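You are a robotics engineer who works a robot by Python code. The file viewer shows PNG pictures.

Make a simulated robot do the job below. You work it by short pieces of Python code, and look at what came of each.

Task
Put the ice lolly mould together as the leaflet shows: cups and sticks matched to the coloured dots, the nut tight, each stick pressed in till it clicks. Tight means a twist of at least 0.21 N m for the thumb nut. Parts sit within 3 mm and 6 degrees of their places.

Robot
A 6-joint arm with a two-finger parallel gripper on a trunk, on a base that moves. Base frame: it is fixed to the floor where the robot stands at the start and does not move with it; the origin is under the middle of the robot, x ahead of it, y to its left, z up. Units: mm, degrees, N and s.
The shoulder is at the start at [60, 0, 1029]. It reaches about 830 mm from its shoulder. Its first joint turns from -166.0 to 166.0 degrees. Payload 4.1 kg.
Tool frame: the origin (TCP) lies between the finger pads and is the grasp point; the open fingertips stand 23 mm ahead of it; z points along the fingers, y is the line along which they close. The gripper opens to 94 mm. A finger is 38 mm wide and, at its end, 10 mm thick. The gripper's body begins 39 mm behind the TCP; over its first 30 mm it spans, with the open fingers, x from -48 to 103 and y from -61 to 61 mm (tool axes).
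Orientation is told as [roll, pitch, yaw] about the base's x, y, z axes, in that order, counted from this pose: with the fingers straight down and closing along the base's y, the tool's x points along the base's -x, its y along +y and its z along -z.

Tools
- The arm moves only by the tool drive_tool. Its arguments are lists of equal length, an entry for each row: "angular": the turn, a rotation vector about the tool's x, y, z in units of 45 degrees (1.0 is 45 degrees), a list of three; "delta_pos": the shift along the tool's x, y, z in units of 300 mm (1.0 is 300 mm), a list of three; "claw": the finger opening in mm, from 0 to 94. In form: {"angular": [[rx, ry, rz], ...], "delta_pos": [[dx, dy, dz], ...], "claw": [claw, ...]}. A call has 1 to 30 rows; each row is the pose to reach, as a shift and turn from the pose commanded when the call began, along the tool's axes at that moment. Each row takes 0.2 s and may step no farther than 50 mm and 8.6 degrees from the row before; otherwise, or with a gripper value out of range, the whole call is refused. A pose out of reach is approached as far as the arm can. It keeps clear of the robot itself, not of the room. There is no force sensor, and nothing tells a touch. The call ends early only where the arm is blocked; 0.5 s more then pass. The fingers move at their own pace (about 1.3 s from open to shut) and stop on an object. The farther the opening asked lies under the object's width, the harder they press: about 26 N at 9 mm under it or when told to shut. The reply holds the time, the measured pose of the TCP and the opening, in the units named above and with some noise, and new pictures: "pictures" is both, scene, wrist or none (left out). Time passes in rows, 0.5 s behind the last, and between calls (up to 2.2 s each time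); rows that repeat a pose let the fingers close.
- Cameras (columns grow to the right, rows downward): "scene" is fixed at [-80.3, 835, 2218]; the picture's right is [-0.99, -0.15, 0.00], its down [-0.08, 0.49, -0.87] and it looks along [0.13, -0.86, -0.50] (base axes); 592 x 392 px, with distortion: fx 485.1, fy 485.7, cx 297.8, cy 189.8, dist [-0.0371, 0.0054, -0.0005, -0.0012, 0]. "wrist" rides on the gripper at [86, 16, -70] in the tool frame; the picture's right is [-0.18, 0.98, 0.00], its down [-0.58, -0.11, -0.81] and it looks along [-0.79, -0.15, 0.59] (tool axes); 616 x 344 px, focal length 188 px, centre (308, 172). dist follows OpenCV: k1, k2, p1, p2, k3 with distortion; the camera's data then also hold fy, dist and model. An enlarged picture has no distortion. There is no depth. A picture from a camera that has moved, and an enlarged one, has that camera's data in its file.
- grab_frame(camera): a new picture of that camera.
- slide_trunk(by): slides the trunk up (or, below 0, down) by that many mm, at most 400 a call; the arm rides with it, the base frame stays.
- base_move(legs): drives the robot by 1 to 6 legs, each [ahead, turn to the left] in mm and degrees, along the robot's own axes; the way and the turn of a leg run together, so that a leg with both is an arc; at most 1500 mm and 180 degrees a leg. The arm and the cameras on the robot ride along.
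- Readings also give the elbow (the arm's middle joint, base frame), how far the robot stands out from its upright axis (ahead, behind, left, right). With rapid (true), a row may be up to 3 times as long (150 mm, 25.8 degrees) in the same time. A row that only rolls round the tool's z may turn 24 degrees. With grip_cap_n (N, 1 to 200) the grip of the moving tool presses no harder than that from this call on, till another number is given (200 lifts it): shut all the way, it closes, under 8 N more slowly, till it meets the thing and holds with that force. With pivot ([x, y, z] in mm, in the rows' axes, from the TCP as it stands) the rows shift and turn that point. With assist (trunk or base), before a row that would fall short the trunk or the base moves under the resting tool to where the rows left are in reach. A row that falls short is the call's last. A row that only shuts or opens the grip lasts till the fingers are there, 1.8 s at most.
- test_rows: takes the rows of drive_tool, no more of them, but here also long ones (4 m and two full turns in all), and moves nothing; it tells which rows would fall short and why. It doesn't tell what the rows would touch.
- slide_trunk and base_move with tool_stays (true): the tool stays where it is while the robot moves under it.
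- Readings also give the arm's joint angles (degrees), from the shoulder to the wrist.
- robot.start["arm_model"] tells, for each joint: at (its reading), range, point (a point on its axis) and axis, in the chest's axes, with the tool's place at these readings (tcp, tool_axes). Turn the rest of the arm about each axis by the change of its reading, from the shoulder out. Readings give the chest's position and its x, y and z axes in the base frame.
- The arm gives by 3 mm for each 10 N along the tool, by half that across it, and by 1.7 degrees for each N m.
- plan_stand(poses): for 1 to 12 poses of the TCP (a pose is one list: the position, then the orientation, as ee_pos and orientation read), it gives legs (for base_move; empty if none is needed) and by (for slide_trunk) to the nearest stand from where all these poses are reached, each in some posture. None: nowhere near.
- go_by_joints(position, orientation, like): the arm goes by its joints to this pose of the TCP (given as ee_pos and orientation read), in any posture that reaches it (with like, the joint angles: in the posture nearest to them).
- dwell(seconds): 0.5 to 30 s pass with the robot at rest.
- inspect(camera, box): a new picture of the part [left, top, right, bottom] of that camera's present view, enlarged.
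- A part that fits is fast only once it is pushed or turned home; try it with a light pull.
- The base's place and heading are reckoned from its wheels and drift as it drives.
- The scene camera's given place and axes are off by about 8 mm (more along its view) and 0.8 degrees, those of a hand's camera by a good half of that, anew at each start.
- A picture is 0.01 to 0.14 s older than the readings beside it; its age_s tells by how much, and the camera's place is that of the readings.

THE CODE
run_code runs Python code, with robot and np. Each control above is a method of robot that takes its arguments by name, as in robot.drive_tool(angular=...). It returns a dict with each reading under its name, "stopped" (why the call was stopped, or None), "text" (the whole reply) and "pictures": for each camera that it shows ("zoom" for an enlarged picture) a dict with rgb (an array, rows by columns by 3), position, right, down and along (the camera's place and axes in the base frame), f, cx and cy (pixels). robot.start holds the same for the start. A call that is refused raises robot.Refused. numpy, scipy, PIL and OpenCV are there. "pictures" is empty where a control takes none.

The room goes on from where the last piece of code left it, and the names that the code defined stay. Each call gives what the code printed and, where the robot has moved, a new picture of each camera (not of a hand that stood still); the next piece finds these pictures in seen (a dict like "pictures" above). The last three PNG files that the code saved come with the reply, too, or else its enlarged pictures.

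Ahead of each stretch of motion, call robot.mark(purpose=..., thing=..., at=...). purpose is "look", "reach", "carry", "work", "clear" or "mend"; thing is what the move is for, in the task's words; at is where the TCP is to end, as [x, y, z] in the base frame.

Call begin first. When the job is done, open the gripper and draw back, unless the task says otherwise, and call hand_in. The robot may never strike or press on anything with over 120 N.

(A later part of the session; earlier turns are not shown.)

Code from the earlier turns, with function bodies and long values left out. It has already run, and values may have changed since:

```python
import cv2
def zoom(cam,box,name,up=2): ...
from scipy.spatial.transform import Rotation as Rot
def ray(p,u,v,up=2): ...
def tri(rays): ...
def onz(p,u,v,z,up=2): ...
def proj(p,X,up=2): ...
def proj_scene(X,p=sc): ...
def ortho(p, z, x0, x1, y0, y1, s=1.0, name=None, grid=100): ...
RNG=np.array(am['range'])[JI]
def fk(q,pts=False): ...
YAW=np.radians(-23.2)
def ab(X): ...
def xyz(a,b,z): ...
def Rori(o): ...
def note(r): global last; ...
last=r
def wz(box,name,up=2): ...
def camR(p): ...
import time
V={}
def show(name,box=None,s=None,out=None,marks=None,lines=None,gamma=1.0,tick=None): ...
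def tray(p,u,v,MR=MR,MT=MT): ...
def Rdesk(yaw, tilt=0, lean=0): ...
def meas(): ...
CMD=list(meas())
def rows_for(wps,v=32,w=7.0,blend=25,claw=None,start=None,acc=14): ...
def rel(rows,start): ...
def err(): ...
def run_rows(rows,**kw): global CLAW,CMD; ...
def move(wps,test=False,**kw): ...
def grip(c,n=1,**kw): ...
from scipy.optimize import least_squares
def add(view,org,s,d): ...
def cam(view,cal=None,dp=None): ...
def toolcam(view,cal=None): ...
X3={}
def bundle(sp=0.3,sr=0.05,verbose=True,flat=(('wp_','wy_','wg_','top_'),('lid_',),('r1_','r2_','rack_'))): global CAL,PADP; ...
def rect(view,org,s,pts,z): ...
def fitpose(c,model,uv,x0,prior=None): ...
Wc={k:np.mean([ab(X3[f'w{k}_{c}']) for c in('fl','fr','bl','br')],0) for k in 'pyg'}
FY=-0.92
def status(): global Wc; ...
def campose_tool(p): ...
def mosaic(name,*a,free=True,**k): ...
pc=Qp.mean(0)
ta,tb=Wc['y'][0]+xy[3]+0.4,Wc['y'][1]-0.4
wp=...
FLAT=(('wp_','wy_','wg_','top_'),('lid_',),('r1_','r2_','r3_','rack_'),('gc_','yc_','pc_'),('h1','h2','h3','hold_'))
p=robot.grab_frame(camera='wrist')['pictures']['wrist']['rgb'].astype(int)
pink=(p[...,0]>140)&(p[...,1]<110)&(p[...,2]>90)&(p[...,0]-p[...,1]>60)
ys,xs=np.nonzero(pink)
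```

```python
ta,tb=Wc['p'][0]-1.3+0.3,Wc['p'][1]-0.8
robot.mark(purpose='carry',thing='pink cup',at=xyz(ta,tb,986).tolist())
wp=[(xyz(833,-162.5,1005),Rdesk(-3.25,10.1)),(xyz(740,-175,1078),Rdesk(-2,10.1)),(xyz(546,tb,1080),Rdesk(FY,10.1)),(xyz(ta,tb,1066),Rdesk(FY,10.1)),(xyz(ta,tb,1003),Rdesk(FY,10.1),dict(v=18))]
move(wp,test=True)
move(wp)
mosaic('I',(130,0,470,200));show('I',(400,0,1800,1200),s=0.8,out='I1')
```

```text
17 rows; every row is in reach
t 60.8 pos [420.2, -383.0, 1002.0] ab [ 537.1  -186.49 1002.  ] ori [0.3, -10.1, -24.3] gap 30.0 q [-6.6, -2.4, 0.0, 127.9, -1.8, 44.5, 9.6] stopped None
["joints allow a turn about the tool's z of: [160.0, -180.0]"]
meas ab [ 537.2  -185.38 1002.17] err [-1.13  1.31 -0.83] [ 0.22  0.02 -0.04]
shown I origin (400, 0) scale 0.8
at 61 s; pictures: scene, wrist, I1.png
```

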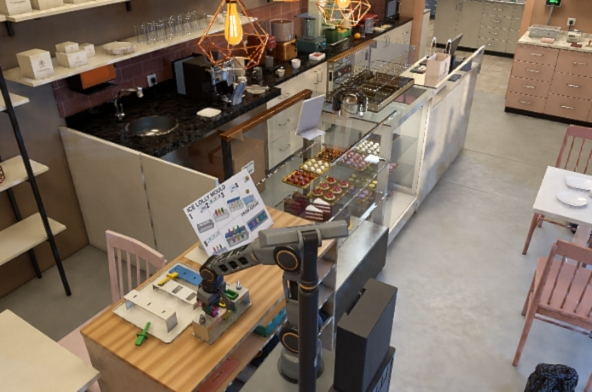

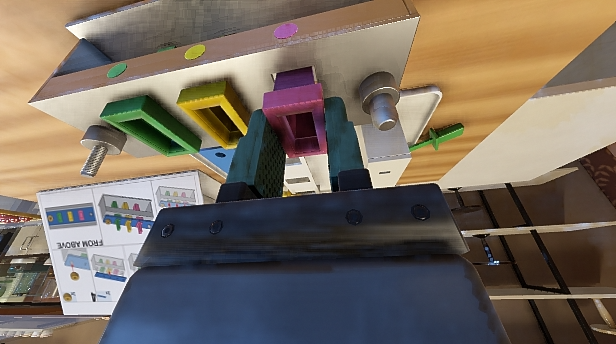

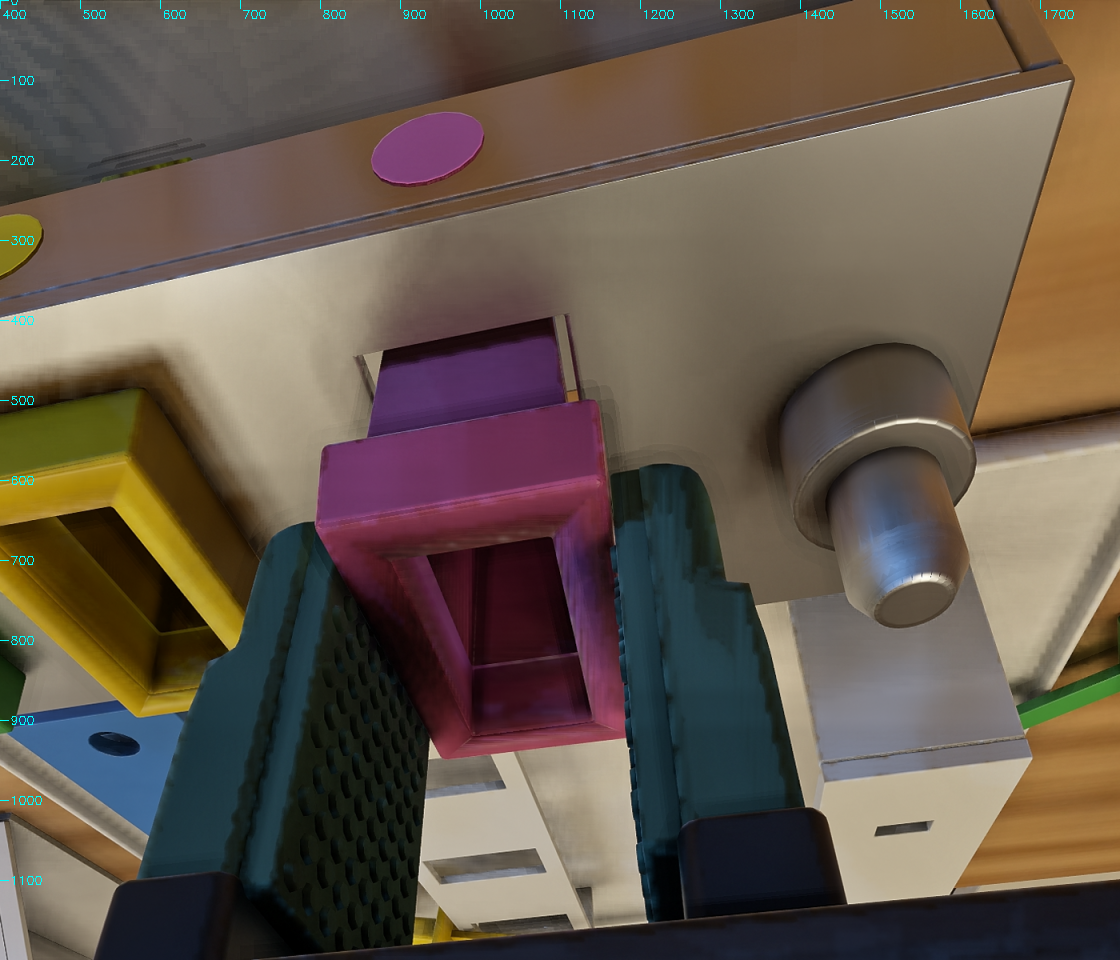

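```python
CH=np.array(last['chest position']);CA=np.array(last['chest axes']).T
def ik(P,R,q=None,dz=0):
    Pc=CA.T@(P-CH-[0,0,dz]);Rc=CA.T@R
    if q is None: q=np.array([np.degrees(-np.arctan2(Pc[1],Pc[0]-60)),25,85,0,65,0.]);
    best=None
    for q6 in ([q[5]] if q[5] else [0,100,-100]):
        x=np.array(q,float);x[5]=q6
        f=lambda q:(lambda T:np.r_[T[:3,3]-Pc,Rot.from_matrix(T[:3,:3]@Rc.T).as_rotvec()*200])(fk(q))
        s=least_squares(f,np.clip(x,RNG[:,0]+.1,RNG[:,1]-.1),bounds=(RNG[:,0],RNG[:,1]))
        if best is None or s.cost<best.cost-1e-3:best=s
        if s.cost<0.01:break
    return best.x.round(0),round(float(np.sqrt(2*best.cost)),1)
print(ik(*CMD),last['joint angles'])
T={'pink blade':(xyz(632,-243,915),Rdesk(0,-20)),'pink down':(xyz(500,-450,920),Rdesk(90,-12)),'pink down70':(xyz(510,-450,920),Rdesk(70,-12)),
'yellow':(xyz(843,-303,922),Rdesk(-92,0,-10)),'yellow+':(xyz(843,-303,922),Rdesk(-92,0,10)),'yellow down':(xyz(585,-505,908),Rdesk(-90,0)),
'pink2':(xyz(500,-515,912),Rdesk(-90,-55)),'yel2':(xyz(585,-515,912),Rdesk(-90,-55)),'green':(xyz(725,10,912),Rdesk(113,-55)),
'ins y':(xyz(538,-215,1013),Rdesk(-91,43)),'ins y up':(xyz(538,-215,1083),Rdesk(-91,43)),'ins p':(xyz(539,-161,1013),Rdesk(-91,43)),'ins g':(xyz(538,-319,1013),Rdesk(89,43)),'ins g up':(xyz(538,-319,1083),Rdesk(89,43)),
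'lid':(xyz(770,-342,916),Rdesk(0)),'lid place':(xyz(538,-240,994),Rdesk(-91)),'nut':(xyz(697,-295,912),Rdesk(90)),'nut-':(xyz(697,-295,912),Rdesk(-90))}
for k,(P,R) in T.items(): print(k,ik(P,R),'z axis',ab(R[:,2]))
print(rect('H',(0,0),0.8,[(44,87),(107,61),(161,106),(101,129)],901))
print(rect('H',(0,0),0.8,[(425,378),(474,363),(505,388),(457,401)],901))
# scene camera into the fit
add('S',(0,0),1.5,dict(top_fl=(918,665),top_bl=(780,592),top_fr=(1293,313),wp_bl=(893,524),wp_br=(936,486),wp_fr=(1022,529),wp_fl=(982,568),wy_bl=(983,441),wy_br=(1024,405),wy_fr=(1110,448),wg_bl=(1070,364),wg_br=(1110,329),wg_fr=(1194,369),
 lid_br=(652,86),lid_bl=(567,155),lid_fr=(1048,271),lid_small=(636,130),lid_s3=(714,167),lid_s2=(803,208),lid_big=(979,291),rack_fl=(788,450),rack_fr=(882,366),rack_bl=(419,264),h1=(523,516),hold_fl=(541,591),hold_bl=(160,384),hold_br=(253,313),
 base_fl=(949,808),base_bl=(780,716),peg=(866,547),r1_fl=(761,418),r1_fr=(833,357),r1_br=(792,336),r1_bl=(719,396),pc_fl=(388,317),pc_bl=(311,283),pc_br=(368,245),pc_fr=(447,290)))
bundle(sp=0.6,sr=0.08,flat=FLAT,verbose=False)
def boxlines(c,P,R,x,y,z):
    C=np.array([[i,j,k] for i in x for j in y for k in z],float)@R.T+P;uv=proj(c,C,1)
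    return [uv[[a,b]] for a in range(8) for b in range(a+1,8) if bin(a^b).count('1')==1]
PA,RA=campose_tool(V['A'])
c=cam('S');L=boxlines(c,PA,RA,(-19,19),(47,57),(-27,23))+boxlines(c,PA,RA,(-48,27),(-45,45),(-39,-110))+boxlines(c,PA,RA,(70,103),(0,34),(-52,-88))
show('S',(540,0,880,280),s=3,lines=L,out='Sg')
```

```text
(array([ -7.,  -2., 128.,  -2.,  45.,  10.]), 0.0) [-6.6, -2.4, 0.0, 127.9, -1.8, 44.5, 9.6]
pink blade (array([ 3., 36., 92., -1., 72., -1.]), 0.0) z axis [-0.34  0.   -0.94]
pink down (array([  32.,   14.,  125.,  -18.,   36., -107.]), 0.0) z axis [-0.   -0.21 -0.98]
pink down70 (array([ 30.,  17., 120., -18.,  42., -86.]), 0.0) z axis [-0.07 -0.2  -0.98]
yellow (array([ 7., 77., 13., -1., 94., 86.]), 28.0) z axis [-0.17  0.01 -0.98]
yellow+ (array([ 8., 61., 44.,  1., 65., 85.]), 0.0) z axis [ 0.17 -0.01 -0.98]
yellow down (array([36., 33., 97., -0., 50., 55.]), 0.0) z axis [ 0.  0. -1.]
pink2 (array([55., 48., 84., 29., 97., 26.]), 0.0) z axis [ 0.    0.82 -0.57]
yel2 (array([ 49.,  57.,  66.,  34., 101.,  35.]), 0.0) z axis [ 0.    0.82 -0.57]
green (array([-37.,  62.,  57., -53.,  85., -58.]), 0.0) z axis [ 0.32 -0.75 -0.57]
ins y (array([-20.,  10., 119., -41.,  74., 132.]), 0.0) z axis [-0.01 -0.68 -0.73]
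ins y up (array([-20.,   4., 114., -40.,  83., 124.]), 0.0) z axis [-0.01 -0.68 -0.73]
ins p (array([-27.,  14., 114., -37.,  79., 136.]), 0.0) z axis [-0.01 -0.68 -0.73]
ins g (array([  32.,   15.,  113.,   37.,   80., -136.]), 0.0) z axis [ 0.01  0.68 -0.73]
ins g up (array([  32.,    9.,  107.,   36.,   89., -130.]), 0.0) z axis [ 0.01  0.68 -0.73]
lid (array([ 12.,  51.,  62.,  -0.,  66., -11.]), 0.0) z axis [ 0.  0. -1.]
lid place (array([  3.,   3., 123.,  -0.,  54.,  89.]), 0.0) z axis [ 0.  0. -1.]
nut (array([  8.,  37.,  89.,  -0.,  54., -98.]), 0.0) z axis [ 0.  0. -1.]
nut- (array([ 8., 37., 89., -0., 54., 82.]), 0.0) z axis [ 0.  0. -1.]
centre [ 770.92 -342.71  901.  ] e1 len 13.8 ang 89.9 e2 len 6.2 ang 0.9
[[ 767.82 -349.78  901.  ]
 [ 767.83 -335.74  901.  ]
 [ 774.05 -335.89  901.  ]
 [ 773.99 -349.43  901.  ]]
centre [ 824.91 -342.67  901.  ] e1 len 13.1 ang 90.0 e2 len 6.1 ang 2.3
[[ 821.95 -349.44  901.  ]
 [ 821.82 -336.16  901.  ]
 [ 828.   -336.08  901.  ]
 [ 827.89 -349.02  901.  ]]
A rms 0.8 dp [ 0.01 -0.03  0.06 -0.18  0.26 -0.1 ] bad [('ytip', [0.9, 4.0])]
B rms 1.12 dp [ 0.05 -0.07 -0.07  0.15 -0.15  0.13] bad [('lid_fr', [-3.9, -0.3]), ('rack_fl', [2.3, 4.3]), ('pg_tl', [-0.2, -4.5])]
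C rms 1.06 dp [ 0.05  0.09 -0.    0.16  0.37  0.12] bad [('top_bl', [-4.7, -0.6]), ('r2_br', [-0.2, 2.6]), ('ptip', [1.2, 2.9]), ('pb_r', [2.7, -0.2])]
D rms 0.57 dp [-0.02  0.02 -0.02  0.26 -0.1  -0.44] bad []
E rms 0.76 dp [-0.04 -0.01  0.02 -0.34 -0.36  0.63] bad []
F rms 0.82 dp [-0.01  0.05 -0.01 -0.14  0.19 -0.08] bad [('pc_br', [-3.0, 0.2])]
H rms 0.96 dp [ 0.02 -0.01  0.05  0.09 -0.2  -0.2 ] bad [('pc_fl', [-3.1, 0.6]), ('yb_b', [3.5, 0.2])]
S rms 1.3 dp [ 0.36  0.02 -0.3   8.02 -9.44 -5.73] bad [('pc_fl', [1.6, 9.3])]
CAL [-0.12 -0.63 -0.1  -6.75  2.3   1.42] sd [0.05 0.06 0.1  0.49 0.28 1.14] pad [ 0.87 18.36 23.    0.56] [0.99 0.3  0.69 0.41]
shown S origin (540, 0) scale 3
at 61 s; pictures: Sg.png
```

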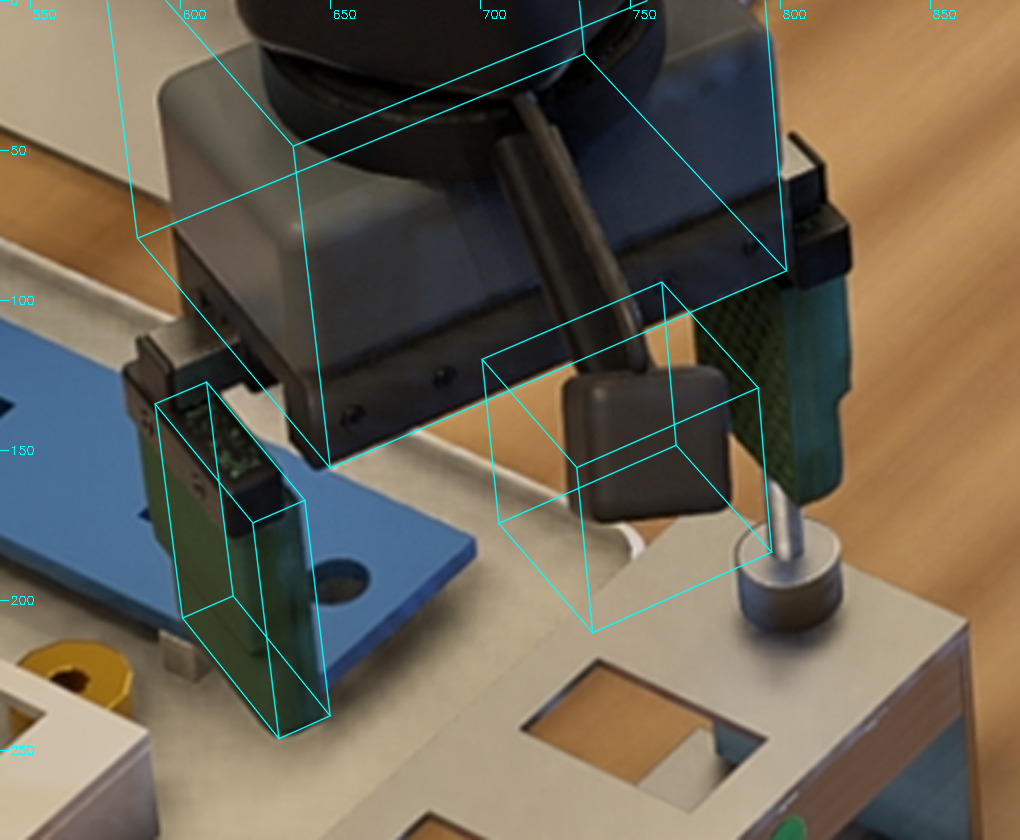

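```python
SH=dict(hl=33.,hw=20.,ht=12.,hr=2.,gt=4.,gw=40.,gh=22.,gr=1.,bl=60.,bw=12.,bt=4.,cl=6.,tw=5.,tt=3.)
def sd_box(p,c,h,r):
    q=np.abs(p-c)-(np.array(h)-r)
    return np.linalg.norm(np.maximum(q,0),axis=-1)+np.minimum(q.max(-1),0)-r
def parts(S):
    def blade(p):
        x,y,z=p[...,0],np.abs(p[...,1]),np.abs(p[...,2])
        k=(S['bw']-S['tw'])/2/S['cl'];k2=(S['bt']-S['tt'])/2/S['cl']
        dy=np.maximum(y-S['bw']/2,(y-S['tw']/2-k*(S['bl']-x))/np.hypot(1,k))
        dz=np.maximum(z-S['bt']/2,(z-S['tt']/2-k2*(S['bl']-x))/np.hypot(1,k2))
        q=np.stack([np.maximum(x-S['bl'],-1-x),dy,dz],-1)+0.2
        return np.linalg.norm(np.maximum(q,0),axis=-1)+np.minimum(q.max(-1),0)-0.2
    return [lambda p:sd_box(p,[-S['gt']-S['hl']/2+1.5,0,0],[S['hl']/2+1.5,S['hw']/2,S['ht']/2],S['hr']),
            lambda p:sd_box(p,[-S['gt']/2,0,0],[S['gt']/2,S['gw']/2,S['gh']/2],S['gr']),blade]
def raymin(o,D,fs):
    t0=-(D@o);out=[]
    for f in fs:
        lo,hi=t0-70,t0+70
        for _ in range(26):
            m1=lo+0.382*(hi-lo);m2=lo+0.618*(hi-lo)
            l=f(o+D*m1[:,None])<f(o+D*m2[:,None]);hi=np.where(l,m2,hi);lo=np.where(l,lo,m1)
        out.append(f(o+D*((lo+hi)/2)[:,None]))
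    return np.min(out,0)
def cmask(im,col):
    im=cv2.GaussianBlur(im,(0,0),0.8).astype(float)+4;r,g,b=im[...,0],im[...,1],im[...,2]
    if col=='p': return (g/r<0.62)&(b/g>0.95)&(r>30)
    if col=='y': return (b/r<0.22)&(g/r>0.6)&(r>60)
    if col=='g': return (r/g<0.62)&(b/g<0.56)&(g>28)
def outline(view,col,box,step=5,excl=()):
    x0,y0,x1,y1=[int(v) for v in box];m=cmask(V[view]['rgb'][y0:y1,x0:x1],col).astype(np.uint8)
    m=cv2.morphologyEx(m,cv2.MORPH_OPEN,np.ones((3,3)));m=cv2.morphologyEx(m,cv2.MORPH_CLOSE,np.ones((3,3)))
    m2=cv2.resize(m,None,fx=3,fy=3,interpolation=cv2.INTER_NEAREST)
    cs=[c[:,0] for c in cv2.findContours(m2,cv2.RETR_EXTERNAL,cv2.CHAIN_APPROX_NONE)[0] if cv2.contourArea(c)>9*300]
    P=np.concatenate([c[::step*3] for c in cs])/3+1/6
    P=P[(P[:,0]>2)&(P[:,1]>2)&(P[:,0]<x1-x0-2)&(P[:,1]<y1-y0-2)]+[x0,y0]
    for e in excl: P=P[~((P[:,0]>e[0])&(P[:,0]<e[2])&(P[:,1]>e[1])&(P[:,1]<e[3]))]
    return P
def rays(c,P):
    D=np.outer((P[:,0]-c['cx'])/c['f'],c['right'])+np.outer((P[:,1]-c['cy'])/c['f'],c['down'])+c['along']
    return np.array(c['position']),D/np.linalg.norm(D,axis=1)[:,None]
def Rstick(yaw,pitch=0,roll=0):
    return Rot.from_euler('ZYX',[np.degrees(YAW)+yaw,-pitch,roll],degrees=True).as_matrix()
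def stick_ab(P,R):
    e=Rot.from_matrix(R).as_euler('ZYX',degrees=True);return ab(P),np.array([e[0]-np.degrees(YAW),-e[1],e[2]])
def fit_sticks(items,free=(),fs=0.25,prior=(10,10,10,10,10,10)):
    # items: list of (P,R,[(camera,outline points)])
    RS=[[rays(c,Q) for c,Q in it[2]] for it in items];n=len(items)
    def unpack(x):
        S=dict(SH);S.update({k:SH[k]+x[6*n+i] for i,k in enumerate(free)})
        return S,[(it[0]+it[1]@x[6*i+3:6*i+6],it[1]@Rot.from_rotvec(x[6*i:6*i+3],degrees=True).as_matrix()) for i,it in enumerate(items)]
    def f(x,split=False):
        S,ps=unpack(x);F=parts(S)
        out=[raymin(R.T@(o-P),D@R,F) for (P,R),rs in zip(ps,RS) for o,D in rs]
        if split: return out
        return np.concatenate(out+[x[:6*n]/np.tile(prior,n)*0.2,x[6*n:]*0.1])
    x=np.zeros(6*n+len(free))
    for sc_ in (1.5,0.6,fs):
        s=least_squares(lambda x:f(x-1000),x+1000,loss='cauchy',f_scale=sc_,diff_step=3e-5,max_nfev=15);x=s.x-1000
    S,ps=unpack(x);res=f(x,True)
    print('inliers',[f'{(np.abs(e)<0.4).sum()}/{len(e)}' for e in res],'sd',np.sqrt(np.diag(np.linalg.inv(s.jac.T@s.jac)))[:6*n]*0.2)
    return S,ps,res
def stick_lines(c,P,R,S=None):
    S=S or SH
    L=boxlines(c,P,R,(-S['gt']-S['hl'],-S['gt']),(-S['hw']/2,S['hw']/2),(-S['ht']/2,S['ht']/2))+boxlines(c,P,R,(-S['gt'],0),(-S['gw']/2,S['gw']/2),(-S['gh']/2,S['gh']/2))
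    for sg in(-1,1):
        Q=[(0,S['bw']/2,sg*S['bt']/2),(S['bl']-S['cl'],S['bw']/2,sg*S['bt']/2),(S['bl'],S['tw']/2,sg*S['tt']/2)];Q=Q+[(a,-b,c_) for a,b,c_ in Q[::-1]]
        L.append(proj(c,np.array(Q)@R.T+P,1))
    return L
def bbox(view,P,R,m=25,c=None):
    uv=np.concatenate(stick_lines(c or cam(view),P,R));h,w=V[view]['rgb'].shape[:2]
    return [max(0,uv[:,0].min()-m),max(0,uv[:,1].min()-m),min(w,uv[:,0].max()+m),min(h,uv[:,1].max()+m)]
Pp,Rp=xyz(598.5,-243.3,894.2),Rstick(0)
Py,Ry=xyz(845.3,-280,914.5),Rstick(87,10,0)
OP=[(v,outline(v,'p',bbox(v,Pp,Rp))) for v in 'BCEF'];OY=[(v,outline(v,'y',bbox(v,Py,Ry))) for v in 'ACH']
t=time.time()
S_,ps,res=fit_sticks([(Pp,Rp,[(cam(v),Q) for v,Q in OP]),(Py,Ry,[(cam(v),Q) for v,Q in OY])],free=list(SH))
print(time.time()-t,{k:round(v,2) for k,v in S_.items()})
for P,R in ps: print(stick_ab(P,R))
show('E',bbox('E',*ps[0]),s=1.8,lines=stick_lines(cam('E'),*ps[0],S_),marks=OP[2][1],out='o1')
show('H',bbox('H',*ps[1]),s=1.8,lines=stick_lines(cam('H'),*ps[1],S_),marks=OY[2][1],out='o2')
show('C',bbox('C',*ps[1]),s=1.6,lines=stick_lines(cam('C'),*ps[1],S_),marks=OY[1][1],out='o3')
```

```text
inliers ['190/190', '260/260', '298/311', '312/312', '113/123', '380/392', '392/406'] sd [1.   0.33 0.18 0.92 0.16 0.2  0.68 0.46 0.42 0.97 0.42 0.4 ]
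67.32035517692566 {'hl': np.float64(44.04), 'hw': np.float64(30.19), 'ht': np.float64(-0.0), 'hr': np.float64(0.93), 'gt': np.float64(0.0), 'gw': np.float64(51.21), 'gh': np.float64(48.35), 'gr': np.float64(0.08), 'bl': np.float64(61.98), 'bw': np.float64(11.76), 'bt': np.float64(1.34), 'cl': np.float64(5.13), 'tw': np.float64(6.4), 'tt': np.float64(1.52)}
(array([ 595.95, -243.89,  893.92]), array([  0.9 ,   0.37, -18.71]))
(array([ 845.25, -282.71,  914.75]), array([ 88.8 ,   9.52, -12.58]))
shown E origin (451, 448) scale 1.8
shown H origin (692, 378) scale 1.8
shown C origin (2565, 204) scale 1.6
at 61 s; pictures: o1.png, o2.png, o3.png
```

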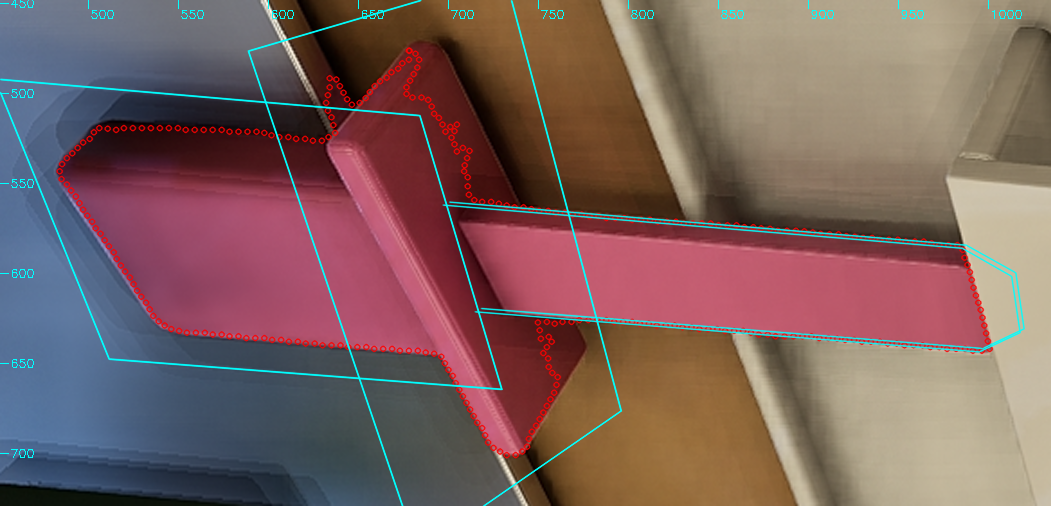

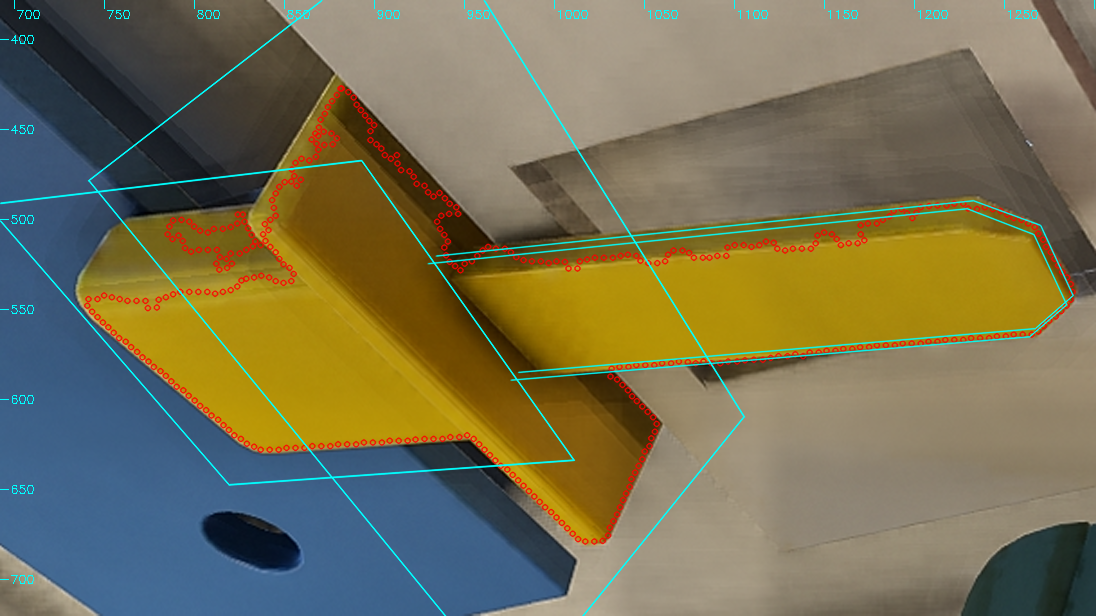

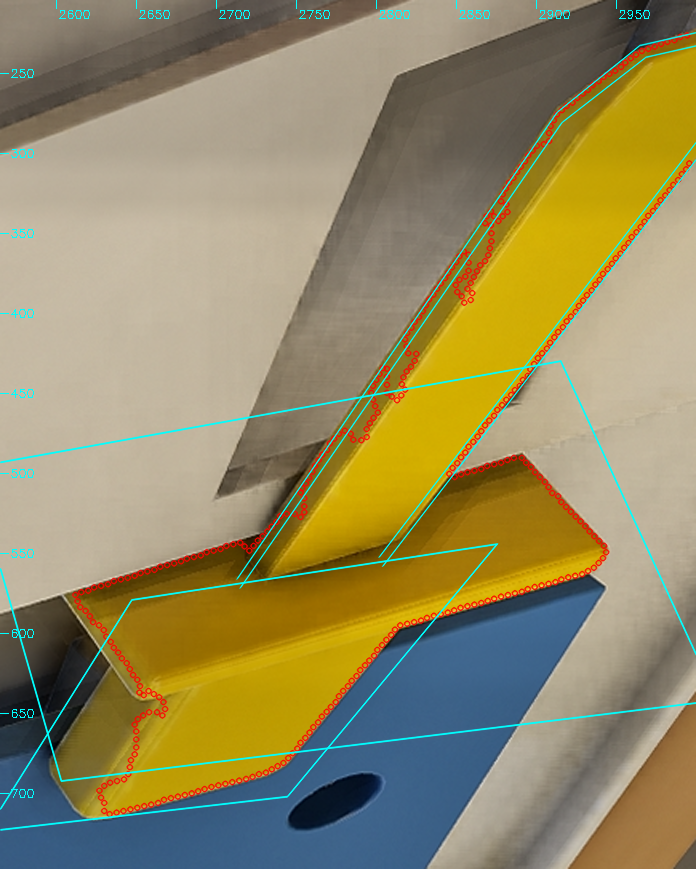

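```python
from scipy.spatial import ConvexHull
from scipy.ndimage import map_coordinates
OCT=np.array([(1,0,0),(0,1,0),(0,0,1),(1,1,0),(1,0,1),(0,1,1),(1,1,1),(2.4,1,0),(1,2.4,0),(0,1,2.4),(0,2.4,1),(1,0,2.4),(2.4,0,1)],float);OCT/=np.linalg.norm(OCT,axis=1)[:,None]
SG=np.array([[i,j,k] for i in(-1,1) for j in(-1,1) for k in(-1,1)],float)
def rbox(c,h,r): return (np.array(c)+SG[:,None]*((np.array(h)-r)+OCT[None]*r)).reshape(-1,3)
def sverts(S):
    B=[(x,sy*w/2,sz*t/2) for x,w,t in[(0,S['bw'],S['bt']),(S['bl']-S['cl'],S['bw'],S['bt']),(S['bl'],S['tw'],S['tt'])] for sy in(-1,1) for sz in(-1,1)]
    return [rbox([-S['gt']-S['hl']/2+1,0,0],[S['hl']/2+1,S['hw']/2,S['ht']/2],S['hr']),rbox([-S['gt']/2,0,0],[S['gt']/2,S['gw']/2,S['gh']/2],S['gr']),np.array(B)]
_lab={}
def lab(view):
    if view not in _lab or _lab[view][0] is not V[view]:
        L=cv2.cvtColor(cv2.GaussianBlur(V[view]['rgb'],(0,0),0.7).astype(np.float32)/255,cv2.COLOR_RGB2Lab);L[...,0]*=0.7;_lab[view]=(V[view],L)
    return _lab[view][1]
def edge_search(view,q,nrm,rng,thr=1.2):
    L=lab(view);ts=np.arange(-rng-1,rng+1.01,0.5);tg=np.stack([-nrm[:,1],nrm[:,0]],1)
    pts=q[:,None,None]+nrm[:,None,None]*ts[None,:,None,None]+tg[:,None,None]*np.array([-2,0,2.])[None,None,:,None]-0.5
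    pr=np.stack([map_coordinates(L[...,k],[pts[...,1],pts[...,0]],order=1,mode='nearest').mean(2) for k in range(3)],-1)
    g=np.linalg.norm(pr[:,2:]-pr[:,:-2],axis=-1);t2=ts[1:-1]
    w=g*np.exp(-0.5*(t2/(rng*0.8))**2);j=np.clip(w.argmax(1),1,len(t2)-2);i=np.arange(len(q))
    a,b,c_=g[i,j-1],g[i,j],g[i,j+1];den=a-2*b+c_
    off=np.clip(np.where(den<-1e-6,0.5*(a-c_)/np.minimum(den,-1e-6),0),-1,1)*0.5
    h,wd=L.shape[:2];ok=(b>thr)&(b>=a)&(b>=c_)&(q[:,0]>3)&(q[:,1]>3)&(q[:,0]<wd-3)&(q[:,1]<h-3)
    return t2[j]+off,ok
def sil_samples(c,VS,sp=5):
    UV=[proj(c,v,1) for v in VS];H=[ConvexHull(u) for u in UV];off=np.cumsum([0]+[len(v) for v in VS]);I=[];J=[];T=[];N=[];Q=[]
    for k,(u,h) in enumerate(zip(UV,H)):
        for i,j in zip(h.vertices,np.roll(h.vertices,-1)):
            d=u[j]-u[i];l=np.linalg.norm(d)
            if l<4:continue
            n=max(1,int(l/sp));t=(np.arange(n)+.5)/n;q=u[i]+t[:,None]*d;ok=np.ones(n,bool)
            for k2,h2 in enumerate(H):
                if k2!=k: ok&=(q@h2.equations[:,:2].T+h2.equations[:,2]).max(1)>3
            m=ok.sum();I+=[off[k]+i]*m;J+=[off[k]+j]*m;T+=list(t[ok]);N+=[np.array([d[1],-d[0]])/l]*m;Q+=list(q[ok])
    return np.array(I),np.array(J),np.array(T),np.array(N),np.array(Q)
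def efit(items,free=(),S0=None,vf=sverts,rngs=(12,10,8,6,4,3,2.5,2.5),prior=(10,10,10,10,10,10),quiet=False):
    # items: (P,R,[(view,camera,mask or None)])
    S0=dict(S0 or SH);n=len(items);x=np.zeros(6*n+len(free))
    def unpack(x):
        S=dict(S0);S.update({k:float(S0[k]+x[6*n+i]) for i,k in enumerate(free)})
        return S,[(it[0]+it[1]@x[6*i+3:6*i+6],it[1]@Rot.from_rotvec(x[6*i:6*i+3],degrees=True).as_matrix()) for i,it in enumerate(items)]
    for rng in rngs:
        S,ps=unpack(x);M=[]
        for i,it in enumerate(items):
            VS=[v@ps[i][1].T+ps[i][0] for v in vf(S)]
            for view,c,msk in it[2]:
                I,J,T,N,Q=sil_samples(c,VS);d,ok=edge_search(view,Q,N,rng)
                if msk is not None: ok&=msk(Q)
                M.append((i,c,I[ok],J[ok],T[ok],N[ok],Q[ok]+N[ok]*d[ok,None],view))
        def f(x,split=False):
            S,ps=unpack(x);A=np.concatenate(vf(S));out=[]
            for i,c,I,J,T,N,Q,_ in M:
                u=proj(c,A@ps[i][1].T+ps[i][0],1);out.append((((u[I]*(1-T[:,None])+u[J]*T[:,None])-Q)*N).sum(1))
            return out if split else np.concatenate(out+[x[:6*n]/np.tile(prior,n),x[6*n:]*0.5])
        s=least_squares(f,x,loss='cauchy',f_scale=max(0.8,rng/4),max_nfev=12);x=s.x
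    res=f(x,True);S,ps=unpack(x)
    if not quiet: print([f'{m[-1]} {(np.abs(e)<1.2).sum()}/{len(e)}' for m,e in zip(M,res)],'sd',np.sqrt(np.diag(np.linalg.inv(s.jac.T@s.jac)))[:6*n]*2)
    return S,ps,{m[-1]+str(m[0]):m[6][np.abs(e)<1.2] for m,e in zip(M,res)}
SH=dict(hl=34.,hw=20.,ht=12.,hr=2.,gt=3.5,gw=40.,gh=22.,gr=1.,bl=60.,bw=12.,bt=4.,cl=5.,tw=6.,tt=3.)
Pp,Rp=xyz(598.3,-243.5,893.7),Rstick(0.3)
Py,Ry=xyz(845.0,-280,915.0),Rstick(88,10,0)
t=time.time()
S_,ps,inl=efit([(Pp,Rp,[(v,cam(v),None) for v in 'BCEF']),(Py,Ry,[(v,cam(v),None) for v in 'ACH'])],free=list(SH),rngs=(16,14,12,10,8,6,4,3,2.5,2.5))
print(time.time()-t,{k:round(v,2) for k,v in S_.items()})
for P,R in ps: print(stick_ab(P,R))
show('E',bbox('E',*ps[0]),s=1.8,lines=stick_lines(cam('E'),*ps[0],S_),marks=inl['E0'],out='o1')
show('H',bbox('H',*ps[1]),s=1.8,lines=stick_lines(cam('H'),*ps[1],S_),marks=inl['H1'],out='o2')
show('C',bbox('C',*ps[1]),s=1.6,lines=stick_lines(cam('C'),*ps[1],S_),marks=inl['C1'],out='o3')
```

```text
['B 87/94', 'C 172/175', 'E 192/195', 'F 166/168', 'A 57/57', 'C 206/207', 'H 192/193'] sd [0.47 0.23 0.18 0.42 0.12 0.14 0.38 0.17 0.16 0.5  0.15 0.15]
2.8100075721740723 {'hl': 35.67, 'hw': 21.46, 'ht': 11.6, 'hr': 2.4, 'gt': 3.47, 'gw': 39.28, 'gh': 21.24, 'gr': 0.4, 'bl': 59.47, 'bw': 11.75, 'bt': 3.56, 'cl': 4.52, 'tw': 6.52, 'tt': 2.28}
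(array([ 598.32, -243.87,  893.7 ]), array([ 0.85,  0.66, -0.19]))
(array([ 845.14, -279.69,  914.95]), array([89.26, 10.38,  0.15]))
shown E origin (457, 441) scale 1.8
shown H origin (706, 375) scale 1.8
shown C origin (2563, 183) scale 1.6
at 61 s; pictures: o1.png, o2.png, o3.png
```

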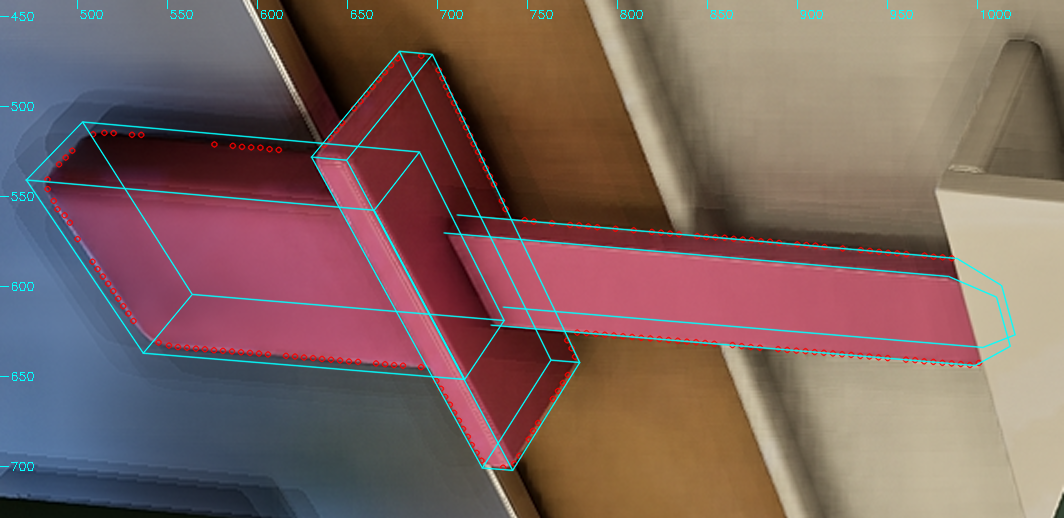

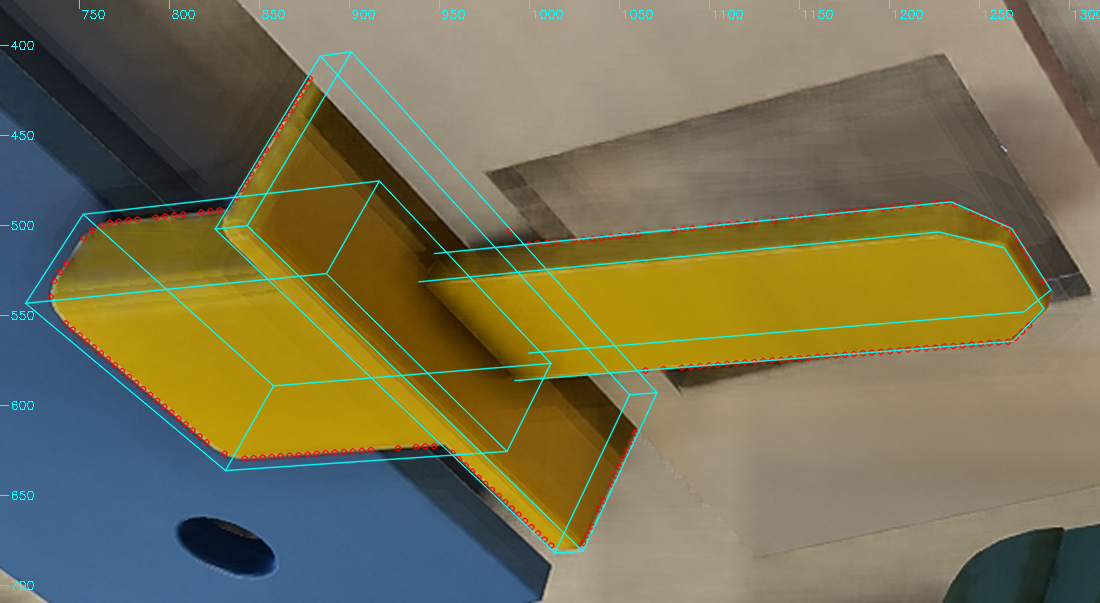

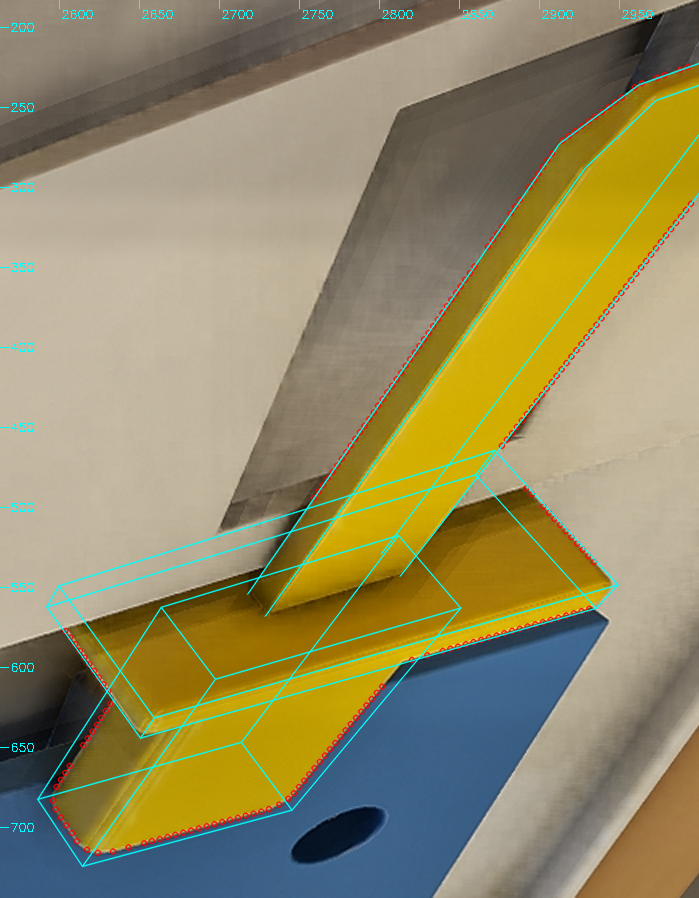

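```python
SH=dict(S_);STK={'p':ps[0],'y':ps[1]}
move([(xyz(ta+0.6,tb-0.4,986.2),Rdesk(FY,10.1),dict(v=10))])
robot.mark(purpose='clear',thing='pink cup',at=xyz(ta,tb,1015).tolist())
grip(41)
robot.mark(purpose='reach',thing='pink stick',at=xyz(630,-243.3,915.6).tolist())
wp=[(xyz(ta+0.6,tb-0.4,1018),Rdesk(FY,9)),(xyz(612,-230,1015),Rdesk(0,-8),dict(claw=32)),(xyz(640,-243.3,962),Rdesk(0.85,-20))]
move(wp)
mosaic('J',(60,0,560,205));show('J',(700,0,2100,1230),s=0.8,out='J1');show('J',(1800,0,3000,1230),s=0.8,out='J2')
mosaic('S3',(150,275,260,350),cam='scene');show('S3',s=1.8)
```

```text
t 61.8 pos [420.4, -383.1, 986.8] ab [ 537.32 -186.51  986.8 ] ori [0.4, -10.0, -24.3] gap 30.0 q [-6.4, -0.6, 0.0, 129.1, -1.7, 41.7, 9.5] stopped None
["joints allow a turn about the tool's z of: [160.0, -180.0]"]
meas ab [ 537.53 -187.1   987.73] err [-1.39 -0.02  1.53] [0.34 0.14 0.05]
t 62.6 pos [422.3, -384.6, 986.4] ab [ 539.66 -187.14  986.4 ] ori [0.0, -10.2, -24.1] gap 40.8 q [-6.6, -0.5, 0.0, 129.0, -2.4, 41.5, 10.1] stopped None
["joints allow a turn about the tool's z of: [160.0, -180.0]"]
meas ab [ 539.23 -187.14  986.06] err [ 0.31 -0.06 -0.14] [-0.1  -0.15  0.12]
t 64.6 pos [493.5, -474.8, 962.8] ab [ 640.64 -242.    962.8 ] ori [0.2, 20.1, -22.3] gap 32.0 q [2.5, 33.5, 0.0, 87.4, -0.7, 79.2, -2.2] stopped None
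["joints allow a turn about the tool's z of: [170.0, -170.0]"]
meas ab [ 638.75 -241.71  961.27] err [-1.25  1.59 -0.73] [0.17 0.09 0.05]
shown J origin (700, 0) scale 0.8
shown J origin (1800, 0) scale 0.8
shown S3 origin (0, 0) scale 1.8
at 65 s; pictures: scene, wrist, J1.png, J2.png, S3.png
```

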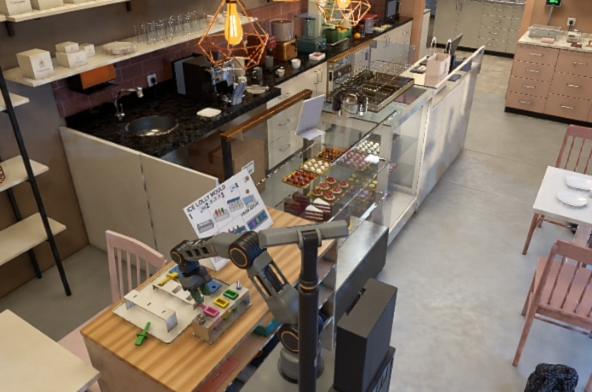

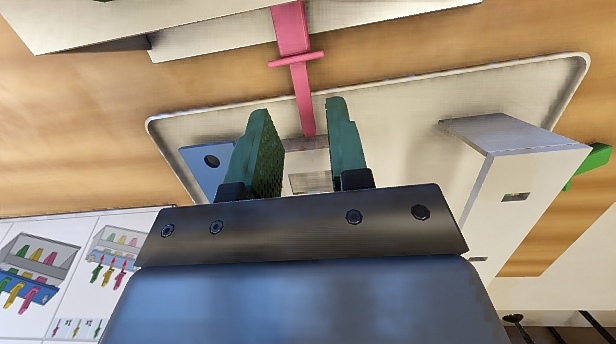

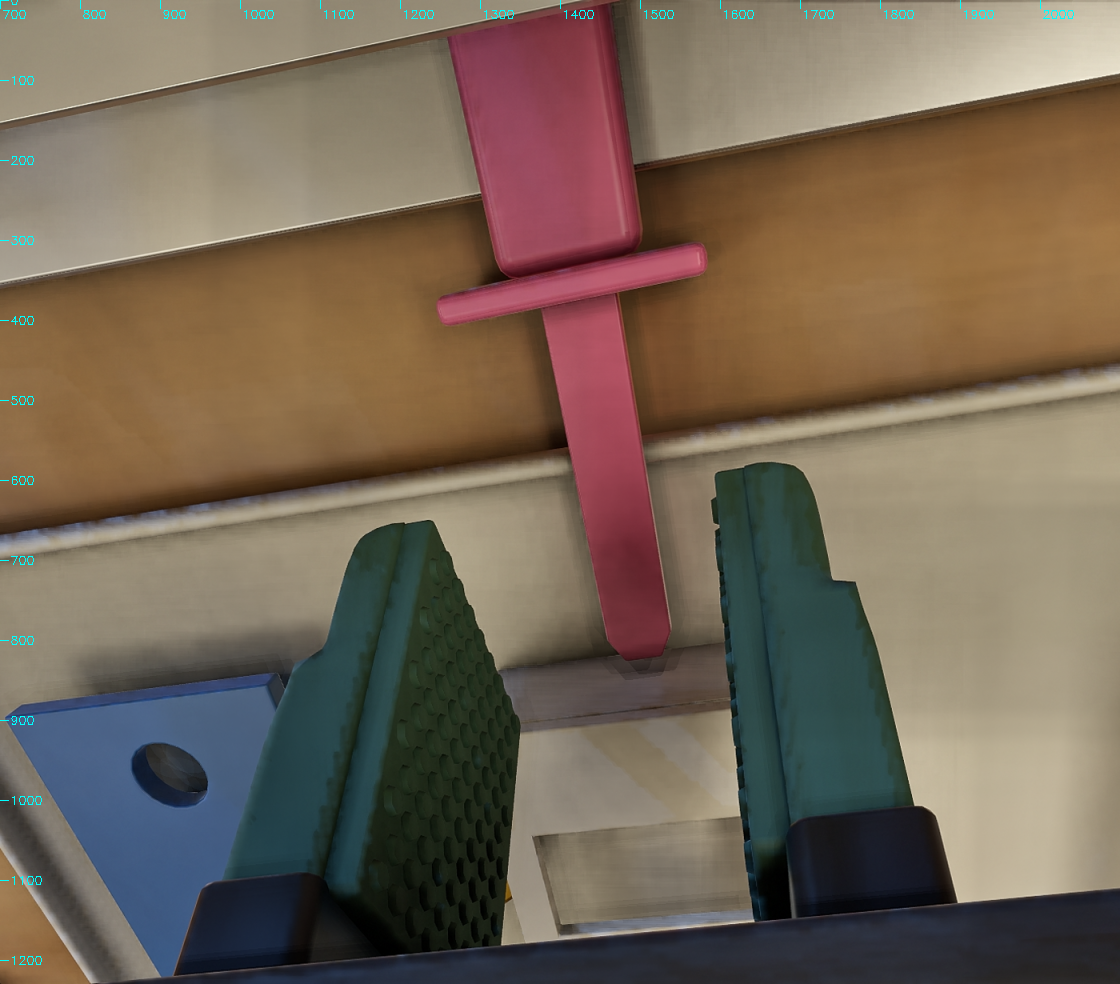

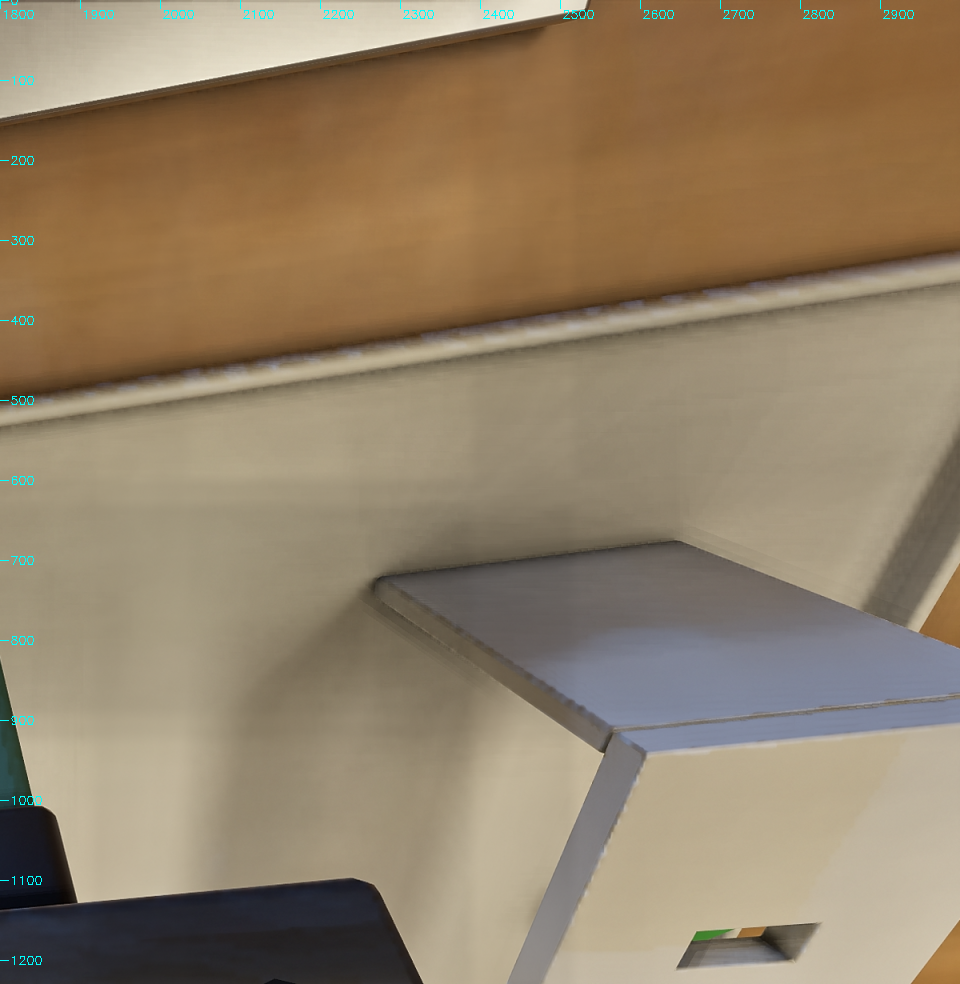

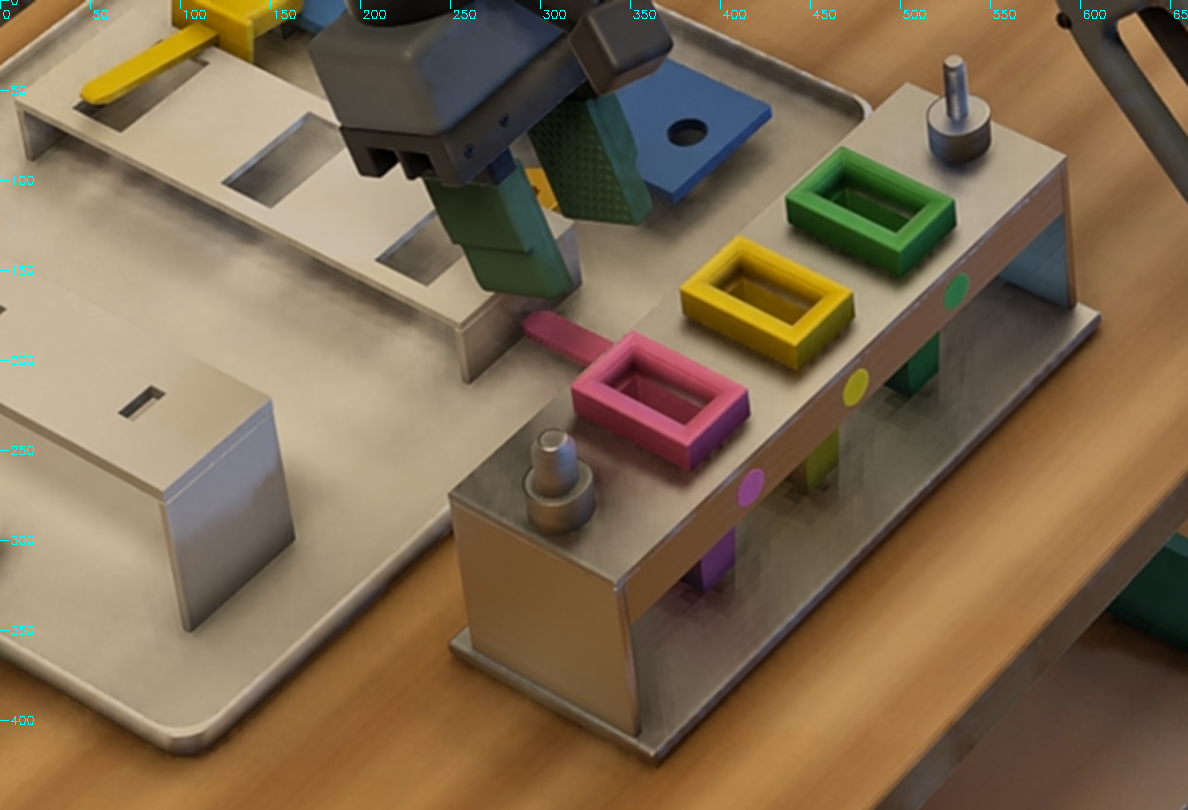

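```python
add('J',(700,0),0.8,dict(lid_fr=(9,712),lid_big=(170,775),r1_fr=(533,836),r1_br=(560,936)))
add('J',(1800,0),0.8,dict(hold_fr=(647,755),h1=(748,945),holdfoot_r=(383,576),holdfoot_l=(680,540)))
add('D',(1500,0),0.8,dict(holdfoot_r=(657,630),holdfoot_l=(857,604)))
add('S',(0,0),1.5,dict(holdfoot_l=(563,706),holdfoot_r=(651,628)))
add('I',(400,0),0.8,dict(top_fl=(1074,79),wp_fr=(354,355),wp_fl=(567,314),peg=(914,601),hold_fr=(822,782),hold_fl=(1032,757),h1=(904,828),lid_big=(114,743)))
bundle(sp=0.6,sr=0.08,flat=FLAT,verbose=False)
for n in('holdfoot_l','holdfoot_r','hold_fr','hold_fl','peg'):print(n,ab(X3[n]))
S_,ps,inl=efit([(*STK['p'],[(v,cam(v),None) for v in 'BCEFJ']),(*STK['y'],[(v,cam(v),None) for v in 'ACH'])],free=list(SH),rngs=(6,4,3,2.5,2.5))
SH=dict(S_);STK={'p':ps[0],'y':ps[1]};print({k:round(v,2) for k,v in S_.items()})
for P,R in ps: print(stick_ab(P,R))
for z in(886,889,892):
    print(z,ab(onz(cam('J'),700+520/.8,467/.8,z,1)),ab(onz(cam('J'),700+720/.8,437/.8,z,1)),ab(onz(cam('F'),640/1.2857,500+340/1.2857,z,1)),ab(onz(cam('E'),650/.8,395/.8,z,1)))
```

```text
A rms 0.83 dp [ 0.04 -0.03  0.05 -0.21  0.29  0.01] bad [('ytip', [1.0, 4.0])]
B rms 1.38 dp [ 0.06 -0.08 -0.07  0.13 -0.07  0.15] bad [('lid_fr', [-7.6, -3.4]), ('rack_fl', [2.4, 4.4]), ('pg_tl', [-0.2, -4.4])]
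C rms 1.05 dp [ 0.05  0.09 -0.02  0.24  0.44  0.25] bad [('top_bl', [-4.3, -0.6]), ('r2_br', [-0.2, 2.6]), ('ptip', [1.2, 2.9]), ('pb_r', [2.9, -0.2])]
D rms 0.69 dp [ 0.   -0.02 -0.04  0.1  -0.05 -0.32] bad []
E rms 0.76 dp [-0.04 -0.01  0.01 -0.43 -0.26  0.68] bad []
F rms 0.82 dp [-0.    0.04 -0.02 -0.22  0.27  0.03] bad [('pc_br', [-3.0, 0.2])]
H rms 0.96 dp [ 0.03  0.    0.04 -0.16 -0.2  -0.16] bad [('pc_fl', [-3.1, 0.6]), ('yb_b', [3.5, 0.2])]
I rms 0.72 dp [-0.05  0.01  0.04  0.37  0.   -0.08] bad [('hold_fr', [2.6, 0.0])]
J rms 0.77 dp [-0.03  0.01  0.04  0.17 -0.42 -0.51] bad []
S rms 1.26 dp [ 0.37  0.06 -0.32  9.4  -9.64 -5.16] bad [('pc_fl', [1.6, 9.2])]
CAL [-0.1  -0.63 -0.1  -6.94  2.33  1.16] sd [0.05 0.05 0.09 0.42 0.26 0.94] pad [ 0.57 18.38 22.85  0.61] [0.84 0.29 0.66 0.37]
holdfoot_l [662.18 -80.52 884.05]
holdfoot_r [ 661.89 -129.04  883.93]
hold_fr [ 661.87 -130.02  949.32]
hold_fl [662.7  -80.24 949.1 ]
peg [ 540.07 -136.96  988.15]
['B 74/74', 'C 147/150', 'E 175/178', 'F 120/120', 'J 291/296', 'A 59/59', 'C 214/215', 'H 199/200'] sd [0.41 0.11 0.05 0.04 0.02 0.06 0.36 0.12 0.12 0.22 0.14 0.14]
{'hl': 35.84, 'hw': 21.88, 'ht': 11.9, 'hr': 2.96, 'gt': 3.83, 'gw': 39.63, 'gh': 21.7, 'gr': 1.07, 'bl': 59.73, 'bw': 11.86, 'bt': 3.46, 'cl': 4.74, 'tw': 6.66, 'tt': 2.01}
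(array([ 598.19, -244.38,  893.69]), array([ 1.  ,  0.68, -0.3 ]))
(array([ 845.06, -279.7 ,  915.32]), array([89.44, 10.57,  0.24]))
886 [ 622.79 -260.72  886.  ] [ 623.03 -225.11  886.  ] [ 620.49 -232.23  886.  ] [ 620.41 -225.19  886.  ]
889 [ 622.19 -260.1   889.  ] [ 622.42 -225.12  889.  ] [ 621.89 -229.28  889.  ] [ 622.05 -223.36  889.  ]
892 [ 621.59 -259.47  892.  ] [ 621.82 -225.14  892.  ] [ 623.29 -226.33  892.  ] [ 623.7  -221.52  892.  ]
at 65 s; pictures: none, as the robot has not moved
```

```python
robot.mark(purpose='reach',thing='pink stick',at=xyz(632,-244,915.8).tolist())
move([(xyz(632.2,-244.1,915.9),Rdesk(1.0,-20),dict(claw=26,v=16))])
grip(2)
mosaic('Jg',(200,0,420,200));show('Jg',s=0.8)
```

```text
t 66.1 pos [486.6, -473.2, 916.1] ab [ 633.66 -243.24  916.1 ] ori [0.2, 20.2, -22.3] gap 25.7 q [2.7, 36.3, 0.0, 91.4, -0.8, 72.4, -2.2] stopped None
["joints allow a turn about the tool's z of: [170.0, -170.0]"]
meas ab [ 632.38 -242.87  916.96] err [0.18 1.23 1.06] [ 0.14  0.22 -0.09]
t 67.0 pos [486.6, -473.1, 915.9] ab [ 633.63 -243.15  915.9 ] ori [0.2, 20.1, -22.3] gap 10.9 q [2.6, 36.3, 0.0, 91.4, -0.8, 72.4, -2.2] stopped None
["joints allow a turn about the tool's z of: [170.0, -170.0]"]
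meas ab [ 632.38 -242.77  916.78] err [0.18 1.33 0.88] [ 0.14  0.19 -0.09]
shown Jg origin (0, 0) scale 0.8
at 67 s; pictures: scene, wrist, Jg.png
```

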